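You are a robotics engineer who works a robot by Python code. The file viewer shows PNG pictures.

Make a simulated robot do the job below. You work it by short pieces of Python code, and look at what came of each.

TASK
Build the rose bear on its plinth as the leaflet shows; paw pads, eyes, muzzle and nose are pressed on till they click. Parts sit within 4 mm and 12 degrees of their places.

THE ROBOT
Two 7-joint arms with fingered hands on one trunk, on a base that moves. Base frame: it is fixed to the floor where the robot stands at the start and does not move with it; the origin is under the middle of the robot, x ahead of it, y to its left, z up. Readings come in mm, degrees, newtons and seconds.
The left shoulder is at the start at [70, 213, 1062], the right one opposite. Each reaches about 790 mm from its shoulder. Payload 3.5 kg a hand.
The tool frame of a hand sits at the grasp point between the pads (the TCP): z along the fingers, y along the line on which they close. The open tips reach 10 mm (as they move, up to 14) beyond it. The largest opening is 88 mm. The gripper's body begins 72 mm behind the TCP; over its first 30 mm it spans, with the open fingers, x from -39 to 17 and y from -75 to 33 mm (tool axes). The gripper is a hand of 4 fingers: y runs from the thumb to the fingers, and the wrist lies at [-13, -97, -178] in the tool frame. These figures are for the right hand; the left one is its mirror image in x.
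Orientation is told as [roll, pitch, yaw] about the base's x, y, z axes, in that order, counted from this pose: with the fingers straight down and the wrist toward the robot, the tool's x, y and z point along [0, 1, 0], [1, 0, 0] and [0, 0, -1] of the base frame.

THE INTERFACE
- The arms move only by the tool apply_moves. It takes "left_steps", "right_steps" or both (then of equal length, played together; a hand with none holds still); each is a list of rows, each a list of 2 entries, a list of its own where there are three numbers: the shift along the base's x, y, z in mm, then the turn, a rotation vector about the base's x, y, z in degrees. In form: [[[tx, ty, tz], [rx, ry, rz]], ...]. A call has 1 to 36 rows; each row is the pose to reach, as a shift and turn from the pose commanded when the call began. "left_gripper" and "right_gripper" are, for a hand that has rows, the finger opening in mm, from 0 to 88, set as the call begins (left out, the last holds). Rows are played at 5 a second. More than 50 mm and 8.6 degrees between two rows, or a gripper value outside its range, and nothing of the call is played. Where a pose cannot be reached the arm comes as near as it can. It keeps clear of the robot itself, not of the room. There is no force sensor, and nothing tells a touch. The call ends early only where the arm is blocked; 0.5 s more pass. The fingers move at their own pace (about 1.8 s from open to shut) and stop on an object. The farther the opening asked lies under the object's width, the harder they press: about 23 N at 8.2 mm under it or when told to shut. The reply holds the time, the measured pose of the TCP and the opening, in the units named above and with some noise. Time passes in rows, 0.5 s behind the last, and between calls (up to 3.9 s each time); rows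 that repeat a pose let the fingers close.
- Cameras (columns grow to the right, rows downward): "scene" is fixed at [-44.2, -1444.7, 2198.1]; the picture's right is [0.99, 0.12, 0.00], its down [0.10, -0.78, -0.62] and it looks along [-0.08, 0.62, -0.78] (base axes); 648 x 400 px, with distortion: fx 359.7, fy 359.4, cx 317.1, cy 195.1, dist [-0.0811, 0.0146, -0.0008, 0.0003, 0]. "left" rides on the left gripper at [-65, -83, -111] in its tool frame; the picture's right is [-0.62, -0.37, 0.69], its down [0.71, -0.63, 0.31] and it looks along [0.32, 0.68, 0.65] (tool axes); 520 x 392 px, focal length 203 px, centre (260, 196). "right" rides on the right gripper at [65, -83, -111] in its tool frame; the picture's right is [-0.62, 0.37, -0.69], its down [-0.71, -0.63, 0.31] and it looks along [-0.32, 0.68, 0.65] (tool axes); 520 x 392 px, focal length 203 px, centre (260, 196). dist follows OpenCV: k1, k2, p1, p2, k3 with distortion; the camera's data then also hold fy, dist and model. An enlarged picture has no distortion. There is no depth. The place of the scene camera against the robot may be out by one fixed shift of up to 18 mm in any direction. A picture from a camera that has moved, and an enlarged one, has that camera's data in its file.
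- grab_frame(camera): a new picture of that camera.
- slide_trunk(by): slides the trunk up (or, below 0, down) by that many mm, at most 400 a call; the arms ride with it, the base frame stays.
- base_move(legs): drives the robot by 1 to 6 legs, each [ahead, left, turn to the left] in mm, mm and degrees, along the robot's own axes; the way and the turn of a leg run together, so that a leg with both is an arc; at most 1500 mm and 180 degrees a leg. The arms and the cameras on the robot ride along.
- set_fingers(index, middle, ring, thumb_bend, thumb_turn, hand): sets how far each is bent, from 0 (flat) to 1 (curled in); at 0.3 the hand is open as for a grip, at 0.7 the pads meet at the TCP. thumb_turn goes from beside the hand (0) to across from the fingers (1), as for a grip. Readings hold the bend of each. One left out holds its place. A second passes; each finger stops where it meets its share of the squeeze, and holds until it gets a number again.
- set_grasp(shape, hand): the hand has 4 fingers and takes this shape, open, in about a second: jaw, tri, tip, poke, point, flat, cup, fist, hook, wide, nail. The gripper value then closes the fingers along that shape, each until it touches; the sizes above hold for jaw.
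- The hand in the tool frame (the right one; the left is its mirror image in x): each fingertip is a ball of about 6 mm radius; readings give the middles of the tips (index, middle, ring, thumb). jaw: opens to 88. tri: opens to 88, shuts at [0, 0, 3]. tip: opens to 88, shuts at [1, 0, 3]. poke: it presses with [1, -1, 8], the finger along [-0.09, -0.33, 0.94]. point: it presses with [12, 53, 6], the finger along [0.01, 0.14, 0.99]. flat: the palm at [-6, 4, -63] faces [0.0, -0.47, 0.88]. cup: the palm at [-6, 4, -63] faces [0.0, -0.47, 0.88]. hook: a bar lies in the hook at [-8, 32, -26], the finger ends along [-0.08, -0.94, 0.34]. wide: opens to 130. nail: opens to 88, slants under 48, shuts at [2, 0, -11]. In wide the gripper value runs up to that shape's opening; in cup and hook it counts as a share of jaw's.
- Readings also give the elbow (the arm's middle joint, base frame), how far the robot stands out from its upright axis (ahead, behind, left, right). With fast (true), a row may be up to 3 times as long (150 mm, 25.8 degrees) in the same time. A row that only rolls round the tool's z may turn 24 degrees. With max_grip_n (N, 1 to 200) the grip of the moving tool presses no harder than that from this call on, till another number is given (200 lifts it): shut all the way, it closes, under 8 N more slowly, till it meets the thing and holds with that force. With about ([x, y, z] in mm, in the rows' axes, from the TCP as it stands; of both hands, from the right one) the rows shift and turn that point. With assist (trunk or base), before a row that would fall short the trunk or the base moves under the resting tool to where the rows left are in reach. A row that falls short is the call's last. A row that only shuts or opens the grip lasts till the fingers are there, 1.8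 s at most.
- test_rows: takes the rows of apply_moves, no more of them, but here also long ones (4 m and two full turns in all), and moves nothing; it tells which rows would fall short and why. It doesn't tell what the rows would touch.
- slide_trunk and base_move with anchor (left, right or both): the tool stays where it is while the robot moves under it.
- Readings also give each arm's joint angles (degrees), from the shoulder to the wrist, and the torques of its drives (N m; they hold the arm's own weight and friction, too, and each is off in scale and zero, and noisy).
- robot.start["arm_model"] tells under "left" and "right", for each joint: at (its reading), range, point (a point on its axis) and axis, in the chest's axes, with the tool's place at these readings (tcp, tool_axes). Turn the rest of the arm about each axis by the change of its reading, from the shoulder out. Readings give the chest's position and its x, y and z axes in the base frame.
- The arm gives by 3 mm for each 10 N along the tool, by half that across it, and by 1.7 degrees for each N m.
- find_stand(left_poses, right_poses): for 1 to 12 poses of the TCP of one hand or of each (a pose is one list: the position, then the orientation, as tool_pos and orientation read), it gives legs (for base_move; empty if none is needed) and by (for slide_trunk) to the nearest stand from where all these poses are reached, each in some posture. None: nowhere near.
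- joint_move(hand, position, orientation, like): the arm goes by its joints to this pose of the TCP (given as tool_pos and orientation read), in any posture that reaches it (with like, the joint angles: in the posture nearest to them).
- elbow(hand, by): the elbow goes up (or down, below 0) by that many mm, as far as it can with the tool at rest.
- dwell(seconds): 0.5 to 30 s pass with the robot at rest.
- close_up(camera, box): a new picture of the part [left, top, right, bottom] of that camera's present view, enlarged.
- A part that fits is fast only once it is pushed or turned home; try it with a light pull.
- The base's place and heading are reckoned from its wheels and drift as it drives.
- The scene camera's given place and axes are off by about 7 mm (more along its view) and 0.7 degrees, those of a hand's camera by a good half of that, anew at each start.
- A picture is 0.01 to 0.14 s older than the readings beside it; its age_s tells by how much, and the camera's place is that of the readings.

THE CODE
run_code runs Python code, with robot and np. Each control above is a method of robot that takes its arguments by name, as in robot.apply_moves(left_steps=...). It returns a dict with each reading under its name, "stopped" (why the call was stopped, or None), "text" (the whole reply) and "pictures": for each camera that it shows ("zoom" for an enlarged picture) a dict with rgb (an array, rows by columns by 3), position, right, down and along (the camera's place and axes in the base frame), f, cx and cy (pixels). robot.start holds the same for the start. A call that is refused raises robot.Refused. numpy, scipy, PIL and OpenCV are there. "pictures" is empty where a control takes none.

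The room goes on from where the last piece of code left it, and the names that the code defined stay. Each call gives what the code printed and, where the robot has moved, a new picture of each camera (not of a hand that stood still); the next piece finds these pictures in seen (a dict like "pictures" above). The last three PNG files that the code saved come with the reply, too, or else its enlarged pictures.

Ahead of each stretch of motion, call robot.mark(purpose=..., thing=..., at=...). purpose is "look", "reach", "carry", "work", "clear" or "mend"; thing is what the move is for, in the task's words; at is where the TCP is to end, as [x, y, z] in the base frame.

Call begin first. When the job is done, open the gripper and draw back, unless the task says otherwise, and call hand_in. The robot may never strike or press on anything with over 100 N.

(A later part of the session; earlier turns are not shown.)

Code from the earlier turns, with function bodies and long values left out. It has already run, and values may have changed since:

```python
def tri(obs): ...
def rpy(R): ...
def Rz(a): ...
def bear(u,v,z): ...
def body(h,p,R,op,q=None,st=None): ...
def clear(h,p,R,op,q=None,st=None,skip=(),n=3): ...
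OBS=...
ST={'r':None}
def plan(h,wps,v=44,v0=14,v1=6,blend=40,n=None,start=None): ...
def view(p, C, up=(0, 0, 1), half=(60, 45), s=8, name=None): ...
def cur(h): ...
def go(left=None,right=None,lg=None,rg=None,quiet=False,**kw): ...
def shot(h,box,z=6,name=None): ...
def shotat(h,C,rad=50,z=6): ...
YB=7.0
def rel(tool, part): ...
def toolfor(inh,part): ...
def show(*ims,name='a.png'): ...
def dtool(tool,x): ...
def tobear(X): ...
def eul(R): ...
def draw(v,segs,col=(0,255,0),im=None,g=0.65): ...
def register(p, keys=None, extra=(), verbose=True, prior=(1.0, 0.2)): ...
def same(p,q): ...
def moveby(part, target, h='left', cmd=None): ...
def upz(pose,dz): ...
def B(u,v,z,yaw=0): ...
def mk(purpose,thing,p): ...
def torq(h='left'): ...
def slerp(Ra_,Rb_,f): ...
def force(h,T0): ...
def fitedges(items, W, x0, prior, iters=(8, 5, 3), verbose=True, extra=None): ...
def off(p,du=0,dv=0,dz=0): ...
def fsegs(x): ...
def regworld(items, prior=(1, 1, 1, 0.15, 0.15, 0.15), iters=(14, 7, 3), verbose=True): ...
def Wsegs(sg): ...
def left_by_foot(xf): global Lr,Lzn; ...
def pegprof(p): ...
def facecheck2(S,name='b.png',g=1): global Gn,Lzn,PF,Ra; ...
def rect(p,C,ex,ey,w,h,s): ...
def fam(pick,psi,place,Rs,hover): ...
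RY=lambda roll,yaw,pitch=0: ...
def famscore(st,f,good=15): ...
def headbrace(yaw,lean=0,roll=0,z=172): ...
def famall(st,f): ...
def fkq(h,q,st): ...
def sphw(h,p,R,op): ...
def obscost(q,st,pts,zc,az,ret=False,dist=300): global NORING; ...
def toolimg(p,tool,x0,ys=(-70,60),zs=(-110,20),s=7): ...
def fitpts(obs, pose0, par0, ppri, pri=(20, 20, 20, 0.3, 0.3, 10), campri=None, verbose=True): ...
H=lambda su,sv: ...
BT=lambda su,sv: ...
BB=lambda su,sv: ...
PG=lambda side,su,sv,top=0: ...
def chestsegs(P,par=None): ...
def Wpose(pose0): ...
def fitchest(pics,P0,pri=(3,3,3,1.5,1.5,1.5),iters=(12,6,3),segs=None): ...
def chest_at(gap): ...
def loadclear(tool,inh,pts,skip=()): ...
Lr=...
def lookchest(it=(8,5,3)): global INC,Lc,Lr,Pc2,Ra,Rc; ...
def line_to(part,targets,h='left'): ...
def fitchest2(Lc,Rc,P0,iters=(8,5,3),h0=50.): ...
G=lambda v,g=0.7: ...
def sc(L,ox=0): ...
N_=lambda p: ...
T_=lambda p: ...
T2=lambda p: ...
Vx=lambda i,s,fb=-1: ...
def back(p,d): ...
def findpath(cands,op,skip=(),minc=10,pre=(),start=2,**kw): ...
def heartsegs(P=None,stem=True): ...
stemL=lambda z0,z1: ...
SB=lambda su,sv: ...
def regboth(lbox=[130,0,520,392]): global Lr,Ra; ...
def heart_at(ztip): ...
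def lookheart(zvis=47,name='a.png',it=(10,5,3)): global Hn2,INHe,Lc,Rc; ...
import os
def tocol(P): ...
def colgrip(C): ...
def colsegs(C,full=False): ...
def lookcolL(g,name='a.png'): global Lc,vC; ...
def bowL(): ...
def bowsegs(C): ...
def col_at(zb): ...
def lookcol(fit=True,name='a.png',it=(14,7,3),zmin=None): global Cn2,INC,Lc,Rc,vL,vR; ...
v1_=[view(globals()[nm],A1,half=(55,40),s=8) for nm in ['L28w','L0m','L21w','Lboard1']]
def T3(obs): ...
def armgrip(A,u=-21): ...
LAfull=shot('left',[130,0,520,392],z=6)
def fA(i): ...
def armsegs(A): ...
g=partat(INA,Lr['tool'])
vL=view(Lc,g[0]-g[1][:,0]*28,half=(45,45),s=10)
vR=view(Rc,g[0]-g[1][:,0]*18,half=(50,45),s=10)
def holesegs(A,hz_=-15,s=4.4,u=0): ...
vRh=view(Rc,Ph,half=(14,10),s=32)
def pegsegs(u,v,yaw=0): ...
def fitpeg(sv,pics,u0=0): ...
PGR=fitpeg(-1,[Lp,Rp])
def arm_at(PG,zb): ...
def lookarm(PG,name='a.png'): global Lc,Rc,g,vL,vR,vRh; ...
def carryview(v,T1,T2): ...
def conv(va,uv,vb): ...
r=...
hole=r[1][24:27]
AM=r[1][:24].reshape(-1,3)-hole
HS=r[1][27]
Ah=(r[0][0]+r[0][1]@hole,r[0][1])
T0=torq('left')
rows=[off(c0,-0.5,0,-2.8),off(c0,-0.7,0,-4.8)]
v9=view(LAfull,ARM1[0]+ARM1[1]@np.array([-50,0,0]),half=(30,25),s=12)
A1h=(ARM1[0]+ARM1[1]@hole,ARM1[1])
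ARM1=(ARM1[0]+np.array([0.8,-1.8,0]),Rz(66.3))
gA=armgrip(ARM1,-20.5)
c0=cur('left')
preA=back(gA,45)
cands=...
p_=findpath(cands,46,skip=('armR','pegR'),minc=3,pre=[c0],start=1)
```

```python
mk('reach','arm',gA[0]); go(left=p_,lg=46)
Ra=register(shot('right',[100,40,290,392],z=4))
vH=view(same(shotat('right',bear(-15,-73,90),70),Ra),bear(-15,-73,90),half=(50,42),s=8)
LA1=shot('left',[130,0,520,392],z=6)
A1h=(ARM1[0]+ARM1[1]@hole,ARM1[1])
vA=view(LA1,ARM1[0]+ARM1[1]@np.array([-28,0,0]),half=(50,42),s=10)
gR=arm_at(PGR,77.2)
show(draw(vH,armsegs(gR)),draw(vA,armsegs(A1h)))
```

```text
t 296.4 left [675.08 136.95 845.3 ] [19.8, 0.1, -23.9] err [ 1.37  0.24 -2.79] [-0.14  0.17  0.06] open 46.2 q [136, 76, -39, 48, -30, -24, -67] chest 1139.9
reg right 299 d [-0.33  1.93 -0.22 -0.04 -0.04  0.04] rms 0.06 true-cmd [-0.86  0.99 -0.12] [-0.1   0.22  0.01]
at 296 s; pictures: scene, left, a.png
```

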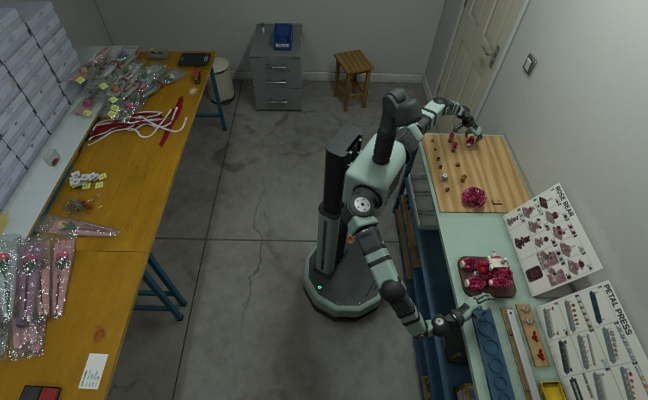

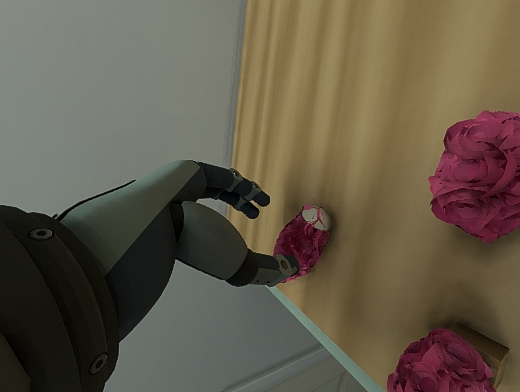

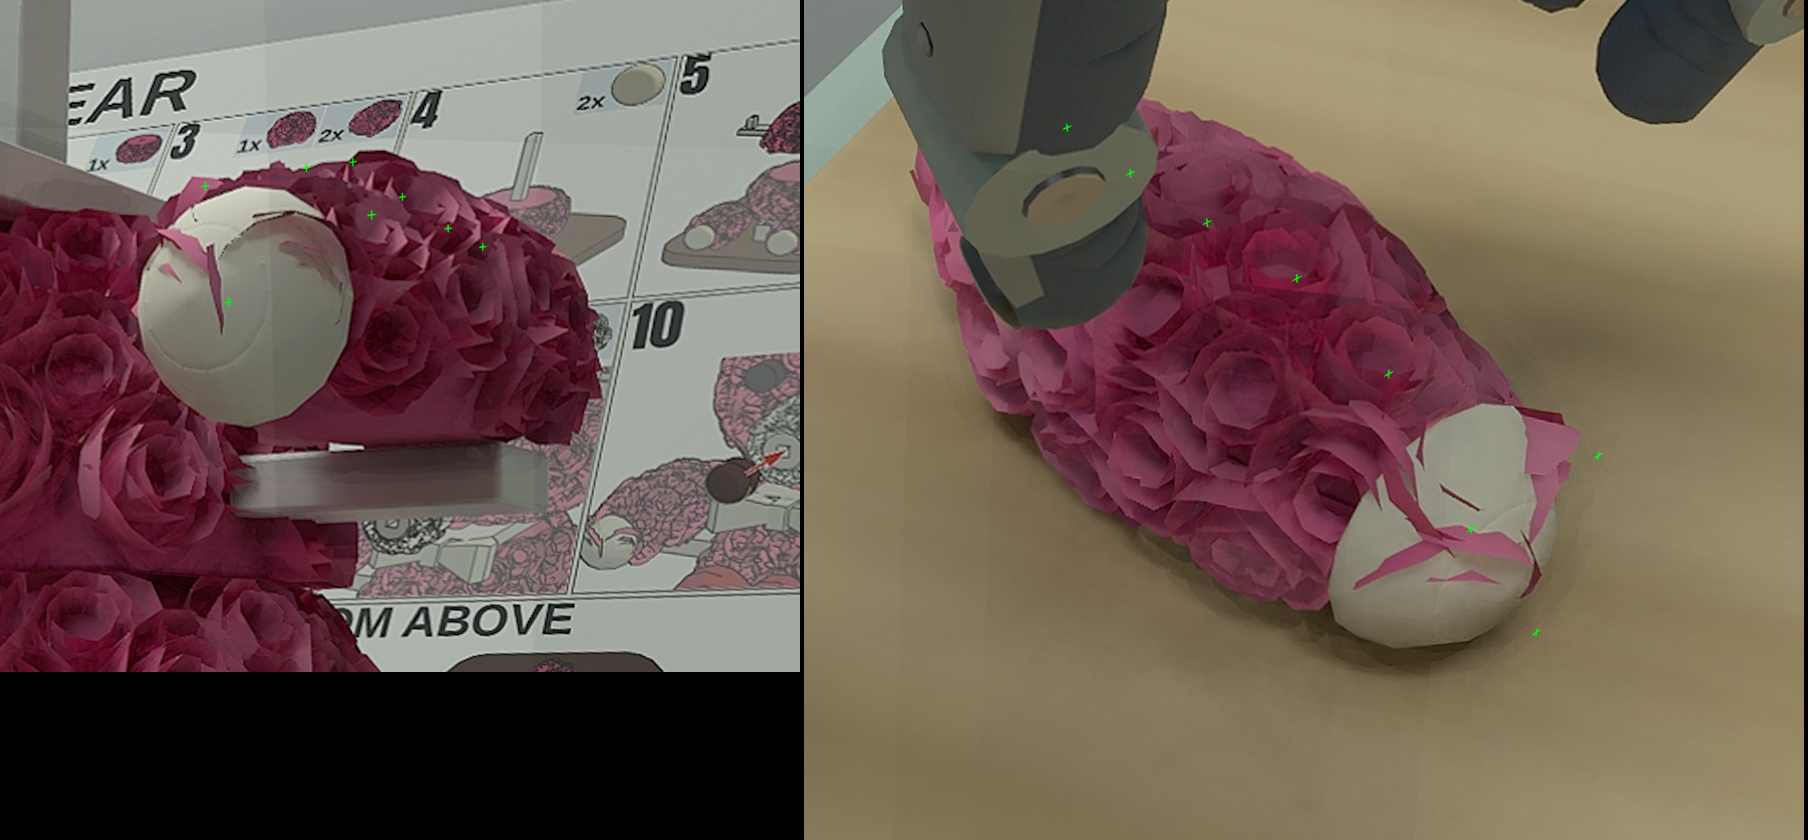

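```python
o=804
ob=[(vA,1.5,[(fA(0),(1382-o,355)),(fA(1),(1282-o,260)),(fA(5),(1522-o,598)),(fA(6),(1461-o,498)),(fA(7),(1580-o,430))]),
    (v9,2,[(fA(0),(277,113)),(fA(5),(481,351)),(fA(6),(416,246)),(fA(7),(503,173))]),
    (v1_[1],2,[(fA(0),(535,384)),(fA(1),(477,293)),(fA(2),(415,212)),(fA(6),(585,505)),(fA(7),(696,445))])]
r=fitpts(ob,A1h,list(AM.ravel()),[0.3]*24,pri=(5,5,1.5,0.5,0.5,4),campri=[0.01,2,3])
A1p=r[0]
# ear 2 top from the two close pictures
E2=np.array([574,72,850.])
e1=view(LAfull,E2,half=(25,25),s=14); e2=view(LA1,E2,half=(25,25),s=14)
show(G(e1),G(e2))
```

```text
pose [691.79 174.4  788.44] [ 0.03 -0.38 66.97] sd [1.09 0.55 0.95 0.48 0.48 0.66]
par [-41.53  -0.26  28.62 -28.32   0.74  32.06 -13.94   0.6   31.41  -0.96   0.95  29.55  10.5    1.32  29.29 -60.37  -2.46   9.52 -56.69   3.06  23.62 -53.87
 -15.61  18.73] sd [0.28 0.23 0.25 0.25 0.26 0.28 0.34 0.29 0.37 0.3  0.3  0.3  0.3  0.3  0.3  0.25 0.25 0.27 0.22 0.25 0.25 0.23 0.25 0.26] cam [-0.  -0.  -0.   1.8  1.5  0.4  2.4  1.1  2.9]
res max 6.6 rms 1.92
at 296 s; pictures: a.png
```

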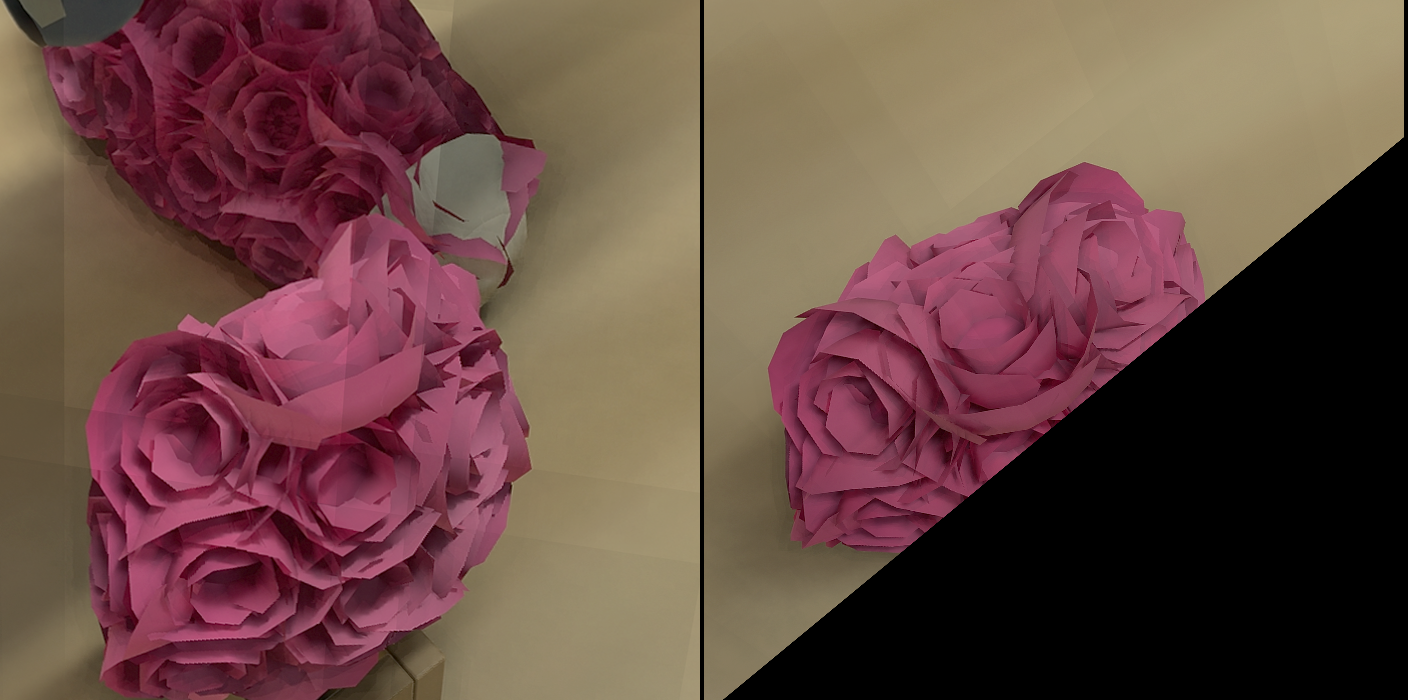

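```python
print(tri([(e1,(315,325)),(e2,(987-704,318))]), tri([(e1,(320,447)),(e2,(985-704,443))]), tri([(e1,(190,440)),(e2,(858-704,415))]))
Ap=(A1p[0]-A1p[1]@hole,Rz(67)); gt=armgrip(Ap,-20); print(gt[0],gt[0]+gt[1]@np.array([-65,-83,-111]))
bd=body('left',*gt,46); 
print(type(bd), [np.round(np.array(b),0).tolist() for b in (bd[0][26:30] if isinstance(bd,tuple) else bd[26:30])], bd[1][26:30] if isinstance(bd,tuple) else '')
```

```text
(array([576.74,  74.63, 852.06]), array([1.2, 1.2])) (array([569.49,  78.4 , 848.57]), array([0.9, 0.9])) (array([574.91,  85.81, 848.7 ]), array([1.1, 1.1]))
[682.69 153.99 805.95] [567.59  95.25 888.03]
<class 'tuple'> [[574.0, 147.0, 978.0], [568.0, 95.0, 888.0]] [45. 19.]
at 296 s; pictures: none, as the robot has not moved
```

```python
tgt=moveby(LA1['tool'],gt); rows=plan('left',[tgt],v=20,v0=10,v1=5)
mk('reach','arm',tgt[0]); go(left=rows)
Lc=shotat('left',Ap[0]-Ap[1][:,0]*28,50); vA2=view(Lc,Ap[0]-Ap[1][:,0]*28,half=(50,45),s=10)
print(rel(Lc['tool'],Ap)[0], rel(gt,Ap)[0])
show(draw(vA2,armsegs(A1p)))
```

```text
t 297.9 left [682.79 155.99 806.4 ] [20.3, 0.0, -23.2] err [ 0.68  2.3  -1.11] [0.16 0.03 0.12] open 46.2 q [70, 81, 39, 30, -19, -33, -78] chest 1139.9
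[17.82  0.63  9.86] [18.78  0.    9.5 ]
at 298 s; pictures: scene, left, a.png
```

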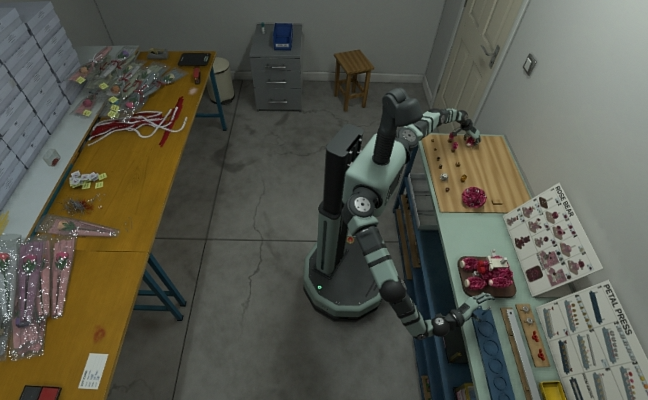

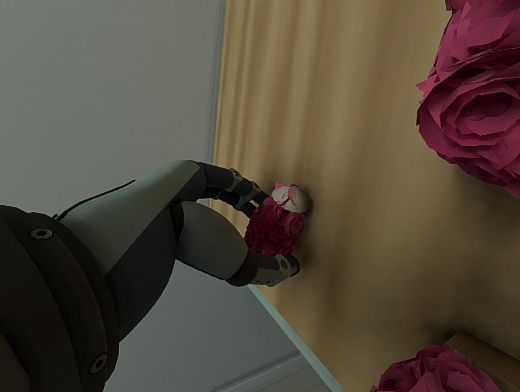

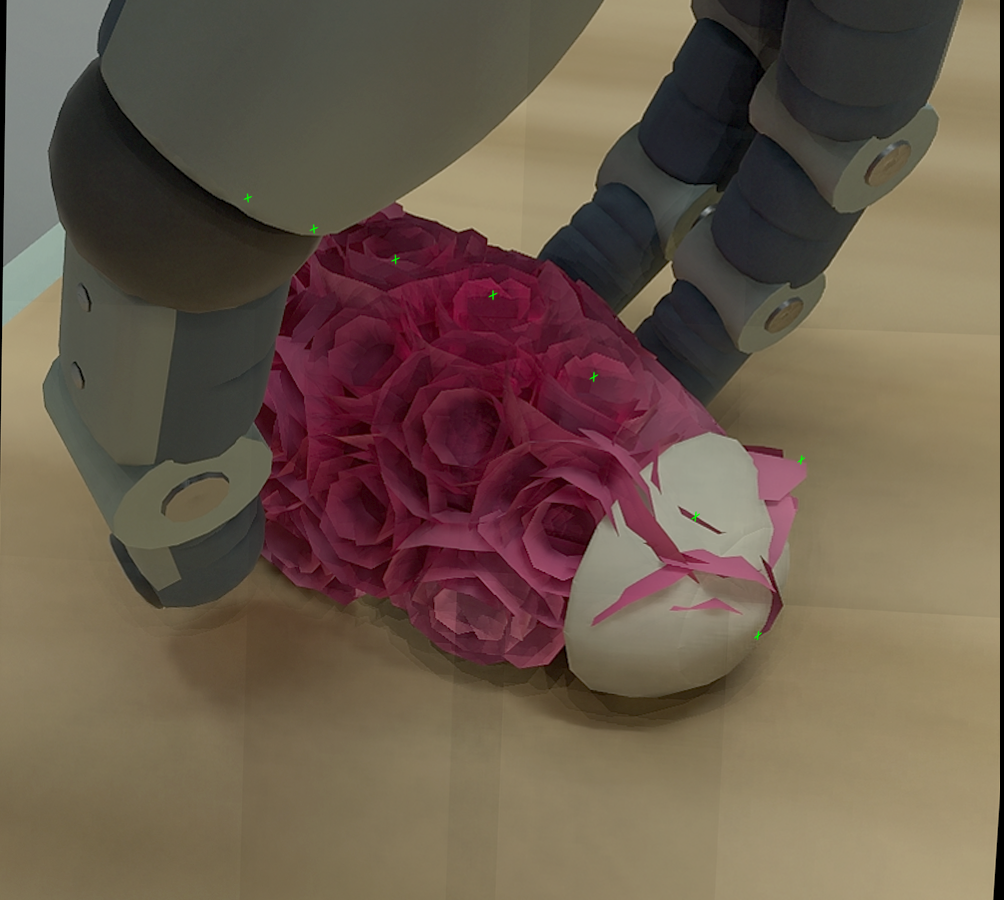

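```python
c0=cur('left'); go(left=[c0]*4,lg=0,max_grip_n=12); ft=np.array(ST['r']['left_fingertips']); print(ft)
Lc=shotat('left',Ap[0]-[25,0,0],10); INA=rel(Lc['tool'],A1p); ymid=(ft[:2,1].mean()+ft[3,1])/2; print(INA[0],ymid)
INA=(np.array([INA[0][0],ymid,INA[0][2]]),INA[1])
OBS.pop('arm1'); PGL=B(-0.3,73.5,0)
sphA=[(u,0,15,rr_) for u,rr_ in ((-48,14),(-30,18),(-13,19),(5,18),(22,12))]
tE=toolfor(INA,arm_at(PGL,160))
cands=[[upz(back(c0,10),55),(np.array([660,-130,935]),slerp(c0[1],tE[1],0.45)),(bear(-22,140,182),tE[1]),tE]]
p_=findpath(cands,34,minc=8,start=3); print(min(loadclear(p,INA,sphA) for p in p_[1:]), ST['r']['left_opening'])
if p_ and 28<ST['r']['left_opening']<37:
    mk('carry','arm',p_[-1][0]); go(left=p_); lookarm(PGL)
```

```text
t 299.6 left [682.39 155.48 806.  ] [20.3, 0.0, -23.3] err [ 0.29  1.8  -1.51] [0.16 0.03 0.02] open 32.0 q [70, 81, 39, 30, -19, -33, -78] chest 1139.9
[[ -8.6  20.9   2.7]
 [  7.9  22.6   3.4]
 [ 21.6  -5.4 -52.5]
 [  0.5 -24.    2.4]]
[14.49  1.11 24.34] -1.125
0 23 (43.8, 'post', 6) [(19.0, 'board', 0), (37.1, 'board', 0), (67.2, 'board', 0)] (True, 'test: every row is in reach')
(25.9, 'board') 32.0
t 305.6 left [ 626.63 -612.78  974.6 ] [19.9, 0.1, -84.9] err [1.36 0.98 0.17] [0.15 0.03 0.11] open 30.8 q [140, -10, -2, 98, -27, -2, -48] chest 1140.9
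reg right 298 d [-0.92  1.39  0.26  0.06  0.02  0.1 ] rms 0.06 true-cmd [-1.35 -0.86 -0.75] [0.01 0.18 0.01]
reg left 189 d [-0.52  1.47 -0.42  0.01  0.05 -0.01] rms 0.07 true-cmd [ 0.44  2.38 -0.58] [0.14 0.1  0.15]
pred [  0.33  75.93 159.39] [0.15 0.09 0.15]
at 306 s; pictures: scene, left, a.png, b.png
```

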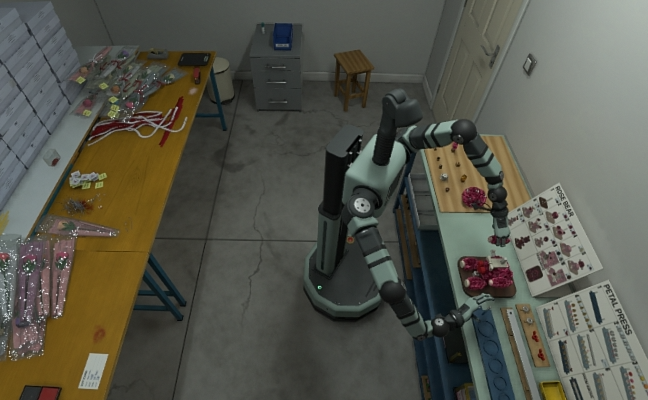

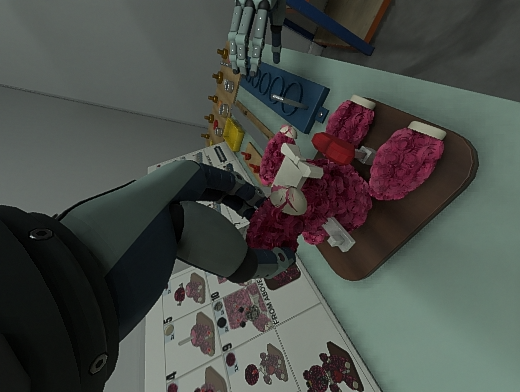

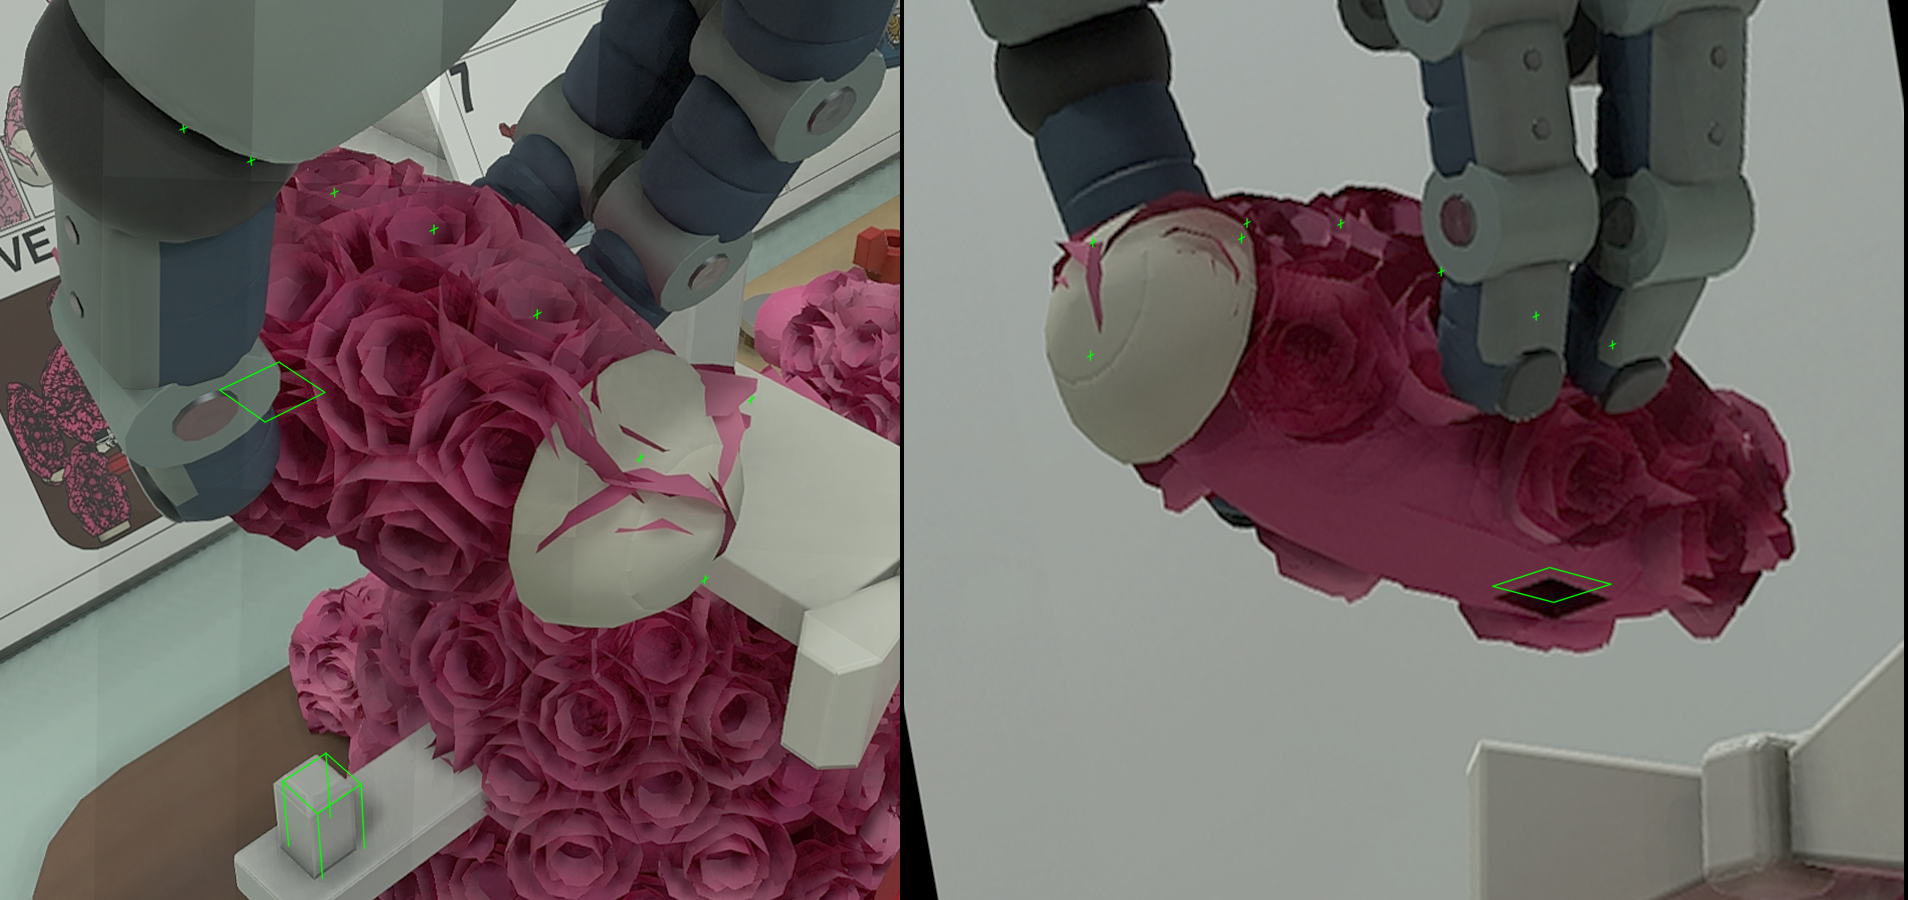

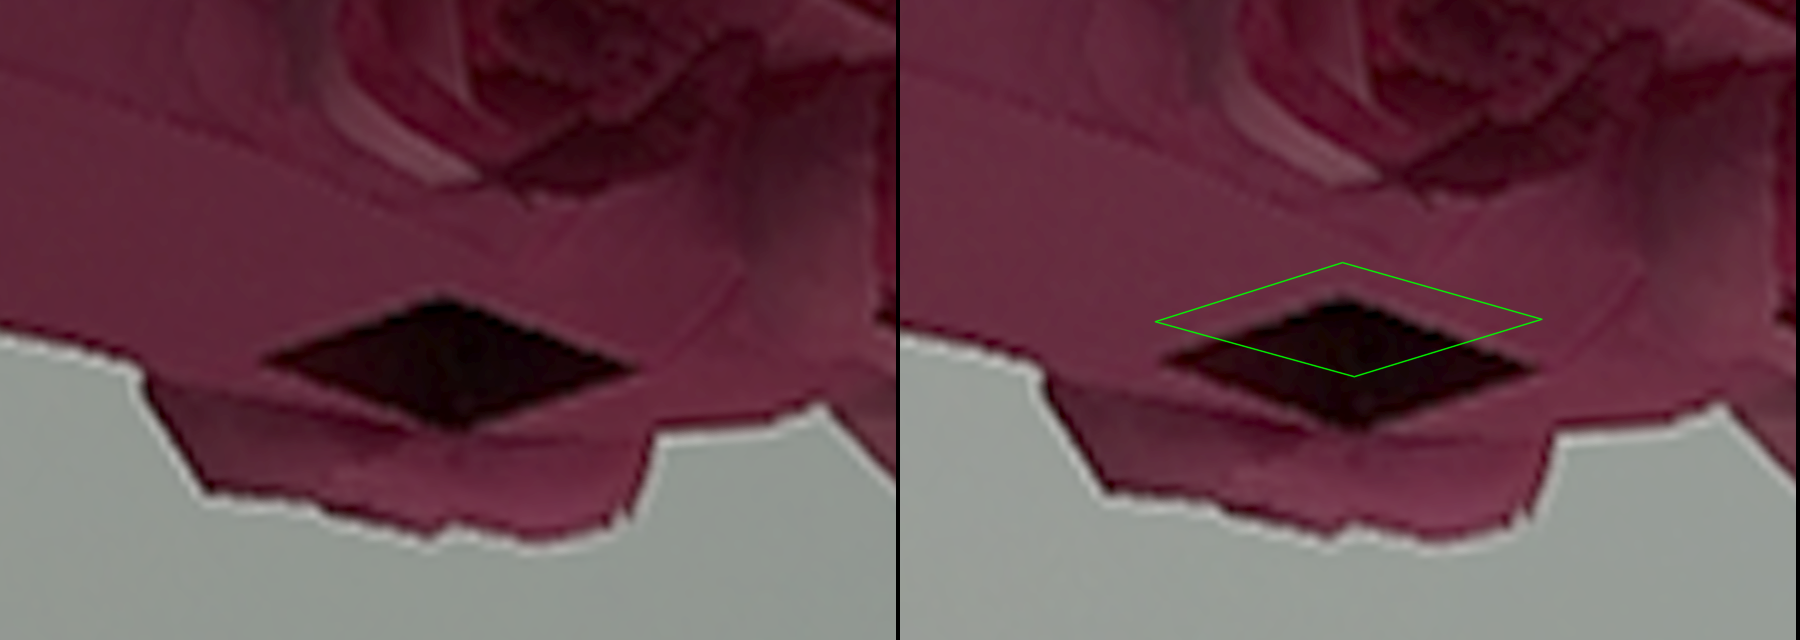

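```python
o=904
fH=[lambda p,a=a,b=b:(a*HS,b*HS,0) for a,b in((1,1),(1,-1),(-1,-1),(-1,1))]
ob=[(vL,2.0,[(fA(0),(532,297)),(fA(1),(432,222)),(fA(5),(717,561)),(fA(6),(644,438)),(fA(7),(757,378))]),
    (vR,1.5,[(fA(5),(1100-o,335))]),
    (vRh,2.0,[(fH[0],(456,434)),(fH[1],(645,370)),(fH[2],(444,295)),(fH[3],(257,360))])]
r=fitpts(ob,g,list(AM.ravel()),[0.25]*24,pri=(2,2,2,5,5,4))
Ah=r[0]; print('hole',tobear(Ah[0]),eul(Ah[1])); INA=rel(Lr['tool'],Ah)
for tp in ST['r']['left_fingertips']: print(np.round(INA[1].T@(np.array(tp)-INA[0]),1))
Pp=bear(0,73.5,87); Lp=same(shotat('left',Pp,25),Lr); vLp=view(Lp,Pp,half=(16,16),s=25)
g0=B(0,73.5,0); s=3.93
Ls=[((s,s,79.5),(s,s,90)),((-s,-s,79.5),(-s,-s,90)),((-s,s,77.2),(-s,-s,77.2)),((-s,s,77.2),(s,s,77.2))]
x=fitedges([(Lp,Ls)],Wpose(g0),np.zeros(6),(2,0.7,0.5,0.01,0.01,0.5),(10,5,3)); PGL=dtool(g0,x); print(tobear(PGL[0]),eul(PGL[1]))
u,v,_=tobear(PGL[0]); show(draw(vLp,pegsegs(u,v)))
```

```text
pose [ 646.55 -609.4   953.94] [-1.07  3.69  5.77] sd [0.16 0.21 0.09 0.4  0.23 0.3 ]
par [-40.63  -0.3   28.98 -28.24   0.27  32.52 -14.34   0.84  30.99  -0.96   0.95  29.55  10.5    1.32  29.29 -60.54  -2.43   9.08 -56.82   3.37  23.43 -53.82
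 -15.88  18.85] sd [0.23 0.21 0.21 0.22 0.22 0.19 0.25 0.25 0.25 0.25 0.25 0.25 0.25 0.25 0.25 0.18 0.2  0.2  0.2  0.21 0.21 0.2  0.21 0.21] cam [ 0. -0.  0. -0.  0.  0.  0. -0. -0.]
res max 1.1 rms 0.57
hole [ -0.63  74.79 157.46] [-1.07  3.69  0.45]
[-29.1 -21.   12.2]
[-13.6 -21.6  18.6]
[-23.3   1.9  78.6]
[-21.8  24.2  16.7]
fit [ 0.17  1.14  0.01 -0.    0.    0.06] sd [0.35 0.21 0.49 0.01 0.01 0.51] res [-0.6  0.7 -0.  -0. ]
[ 0.27 74.62  0.01] [-0.    0.    0.06]
at 306 s; pictures: a.png
```

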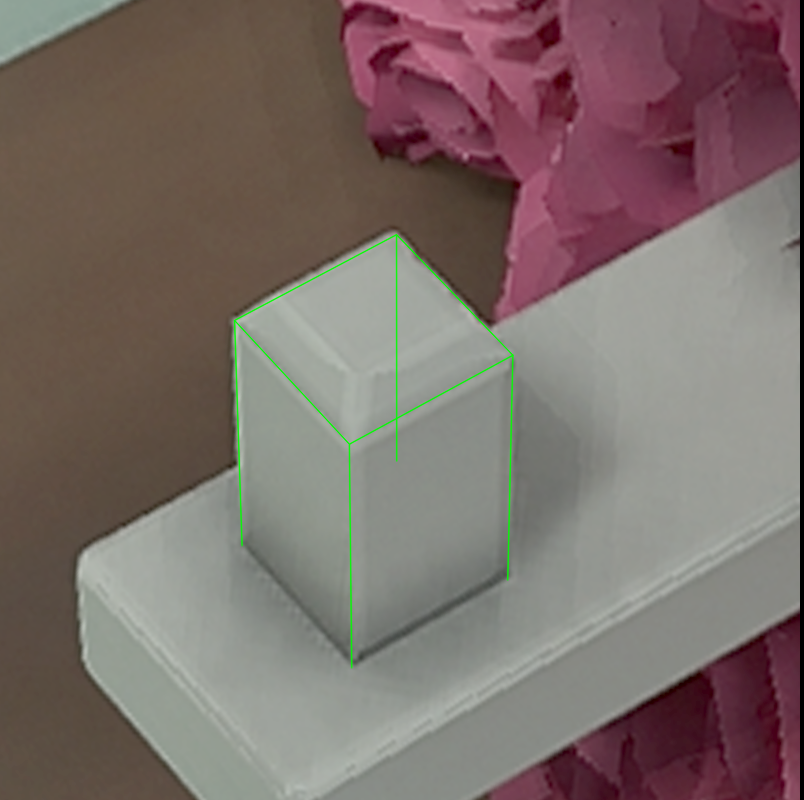

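```python
tgt=moveby(Ah,arm_at(PGL,96.5))
rows=plan('left',[(upz(tgt,30)[0],tgt[1]),tgt],v=26,v0=12,v1=5,blend=20)
fin=moveby(Ah,arm_at(PGL,77.2))
print([clear('left',*p,32,n=1)[0][:2] for p in rows],clear('left',*fin,32,n=3),clear('left',*fin,44,n=3))
mk('carry','arm',tgt[0]); go(left=rows); lookarm(PGL)
```

```text
[(39.3, 'post'), (27.9, 'bow'), (14.1, 'bow'), (9.5, 'bow'), (9.0, 'bow')] [(2.0, 'bow', 2), (7.8, 'chest', 6), (12.9, 'collar', 2)] [(0.2, 'bow', 2), (2.7, 'chest', 6), (10.3, 'collar', 7)]
t 307.1 left [ 625.73 -612.28  911.5 ] [23.3, 1.3, -85.7] err [ 0.82  1.87 -0.5 ] [ 0.22  0.31 -0.24] open 30.8 q [132, -10, 0, 99, -21, 8, -54] chest 1140.7
reg right 303 d [-0.85  1.41  0.24  0.05  0.02  0.1 ] rms 0.06 true-cmd [-1.43 -0.88 -0.69] [-0.    0.17  0.01]
reg left 167 d [-0.43  1.36 -0.48  0.03  0.    0.03] rms 0.07 true-cmd [-0.06  2.7  -0.5 ] [ 0.23  0.21 -0.19]
pred [-0.29 74.88 96.45] [ 0.11  0.11 -0.35]
at 307 s; pictures: scene, left, a.png, b.png
```

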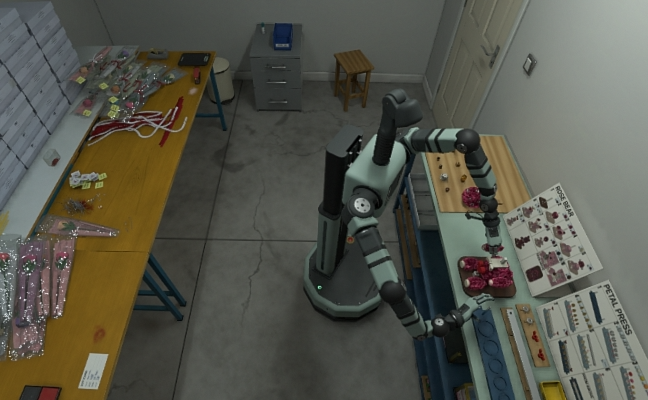

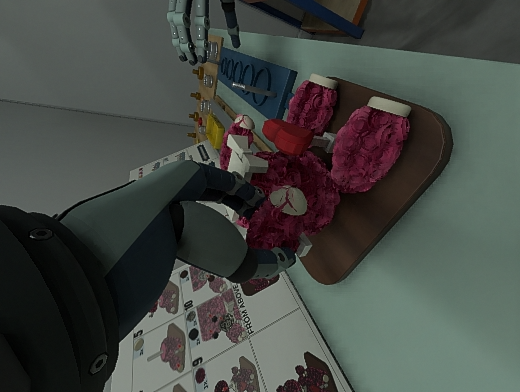

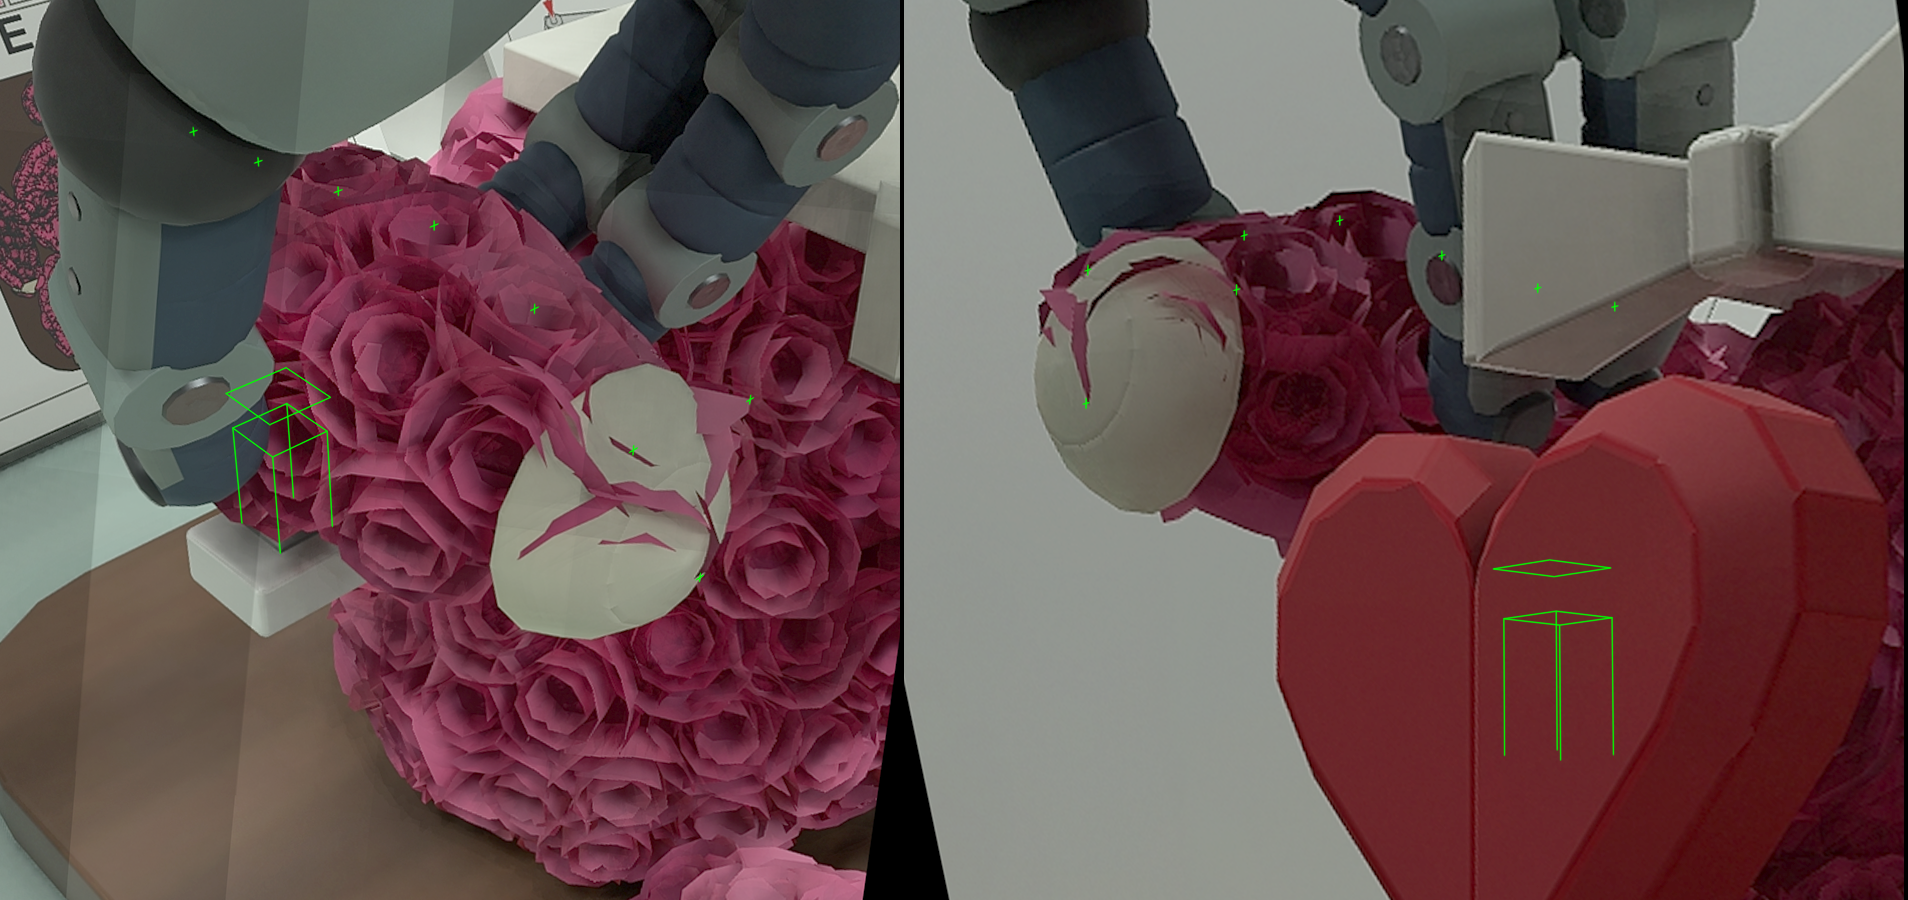

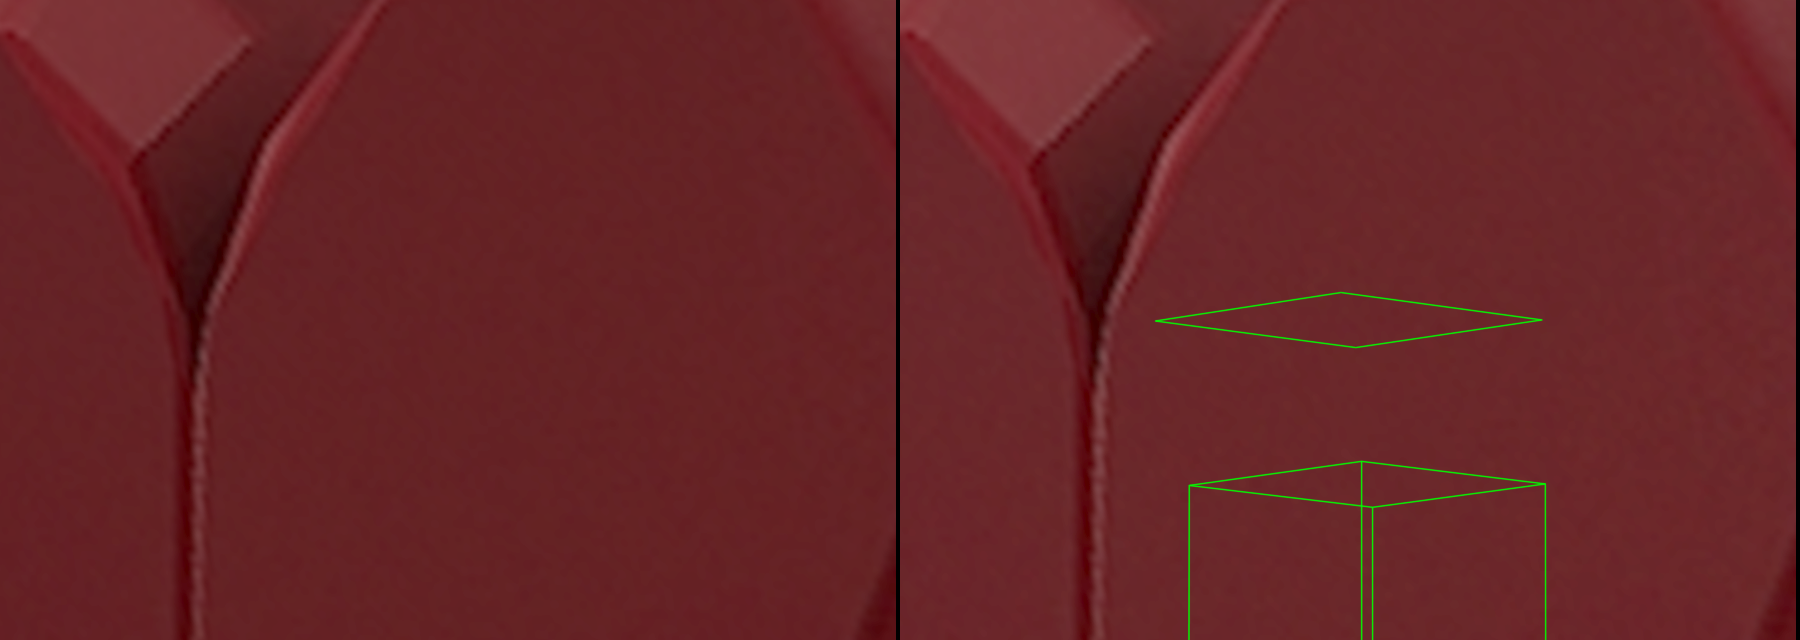

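```python
rows=line_to(g,[arm_at(PGL,z) for z in (94.5,92,89,85,81.5)]); T0=torq('left')
mk('carry','arm',rows[-1][0]); go(left=rows); print(force('left',T0)); lookarm(PGL); os.remove('b.png') if os.path.exists('b.png') else None
```

```text
t 308.5 left [ 627.43 -613.88  897.8 ] [23.9, 1.1, -85.3] err [1.96 0.58 0.79] [ 0.17 -0.18 -0.2 ] open 30.3 q [130, -11, 0, 98, -21, 10, -54] chest 1140.7
[-1.8  0.8  1.6]
reg right 295 d [-0.85  1.46  0.22  0.06  0.03  0.06] rms 0.05 true-cmd [-1.35 -0.75 -0.79] [0.01 0.18 0.03]
reg left 168 d [-0.35  1.42 -0.63  0.02  0.09  0.01] rms 0.08 true-cmd [ 0.05  2.62 -0.39] [ 0.16 -0.04 -0.19]
pred [ 0.47 74.5  81.71] [-0.1  -0.25 -0.  ]
at 309 s; pictures: scene, left, a.png
```

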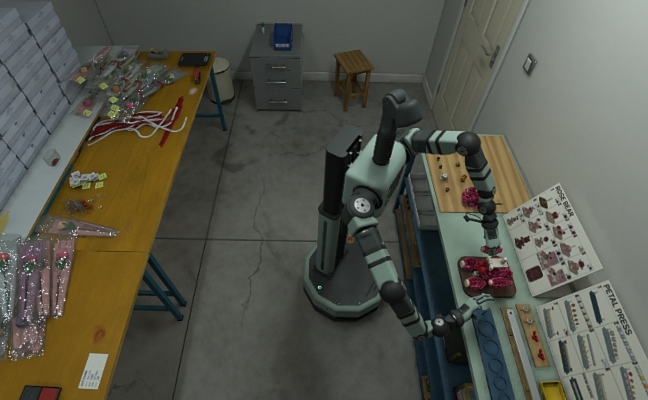

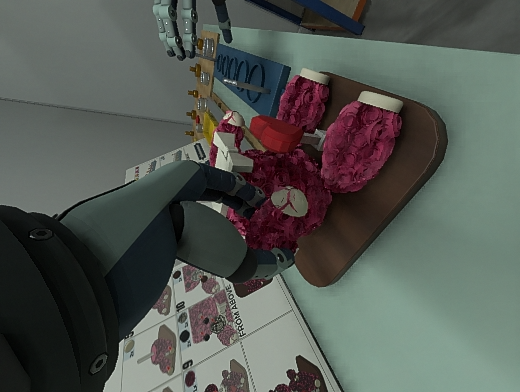

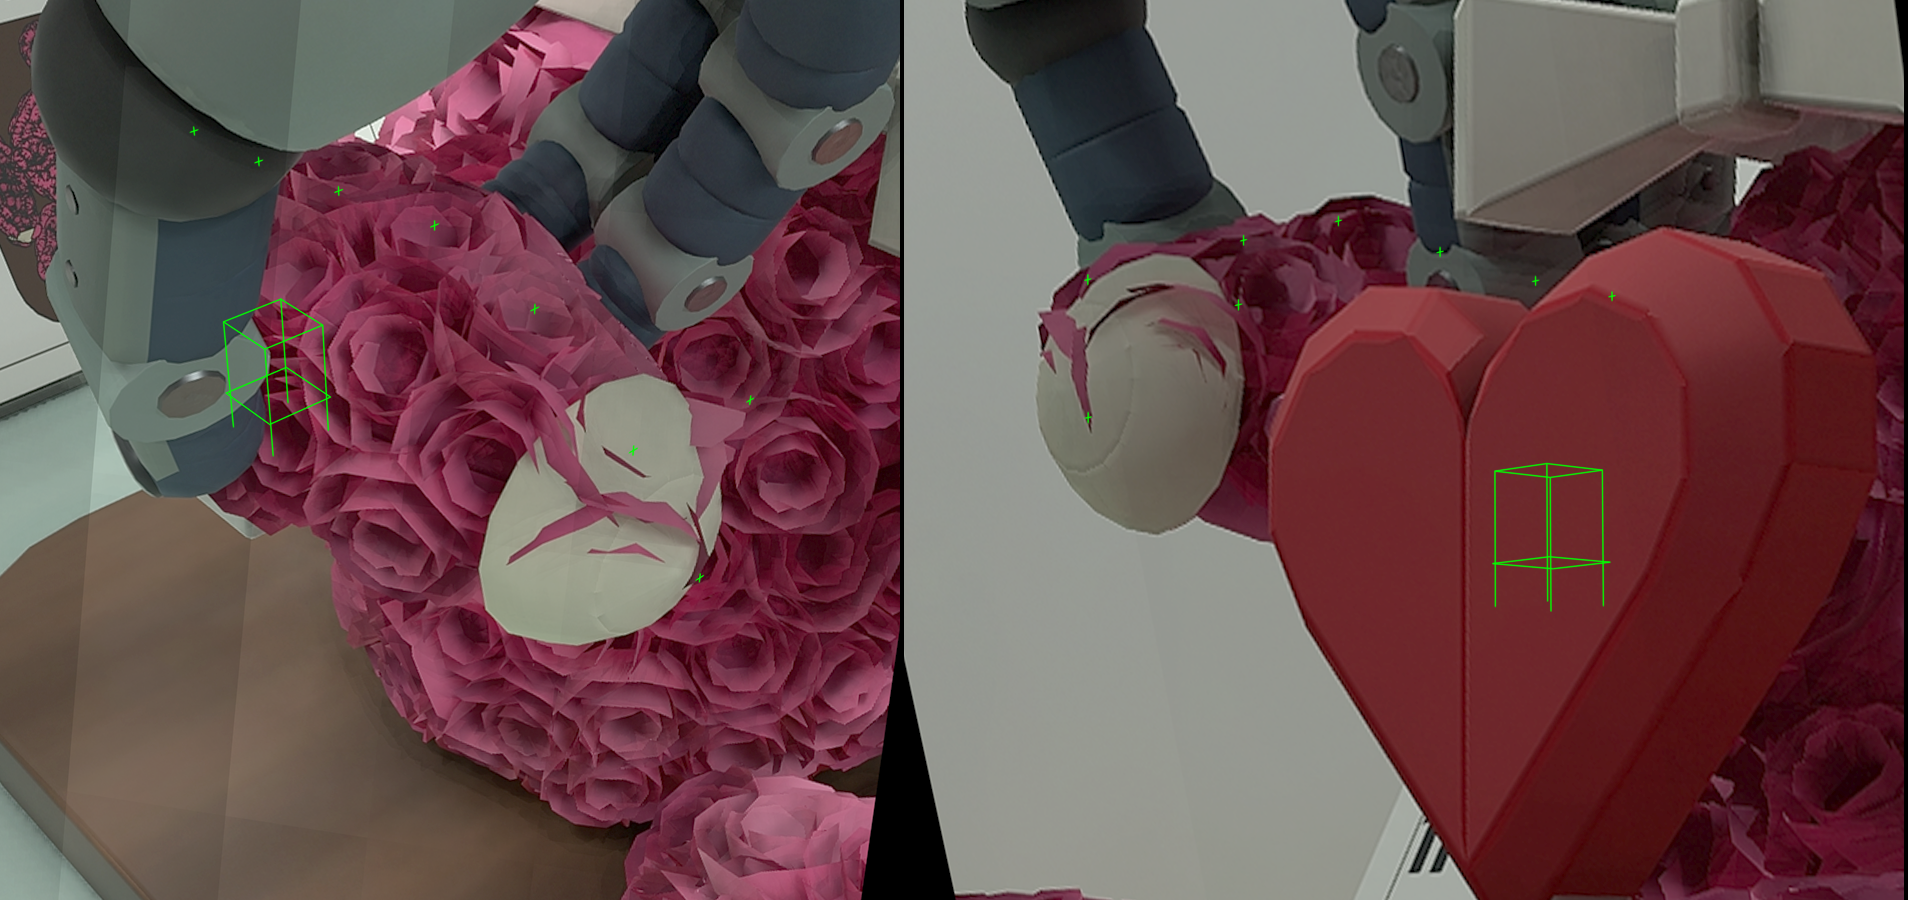

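```python
c0=cur('left'); rows=[off(c0,0,0,-2.8),off(c0,0,0,-4.8)]
mk('carry','arm',rows[-1][0]); go(left=rows); print(force('left',T0)); lookarm(PGL); os.remove('b.png') if os.path.exists('b.png') else None
Hc=np.array([628,-279,830.])
hv=[view(globals()[nm],Hc,half=(68,62),s=6.5) for nm in ['LB3r','LB4','R0m_','LAfull']]
show(np.vstack([np.hstack([G(hv[0]),G(hv[1])]),np.hstack([G(hv[2]),G(hv[3])])]),name='c.png')
```

```text
t 309.3 left [ 626.44 -614.68  891.9 ] [23.9, 0.9, -85.3] err [ 0.96 -0.22 -0.31] [-0.03 -0.2  -0.2 ] open 30.3 q [129, -11, 0, 98, -21, 10, -54] chest 1140.7
[ 0.6 -1.9 -3.1]
reg right 303 d [-0.94  1.49  0.39  0.05  0.02  0.05] rms 0.06 true-cmd [-1.67 -0.77 -0.46] [-0.01  0.16  0.01]
reg left 165 d [-0.58  2.71  0.01  0.06  0.06  0.06] rms 0.08 true-cmd [-0.49  3.03  0.16] [ 0.03 -0.1  -0.22]
pred [-0.02 74.9  77.48] [-0.22 -0.3  -0.04]
at 309 s; pictures: scene, left, a.png, c.png
```

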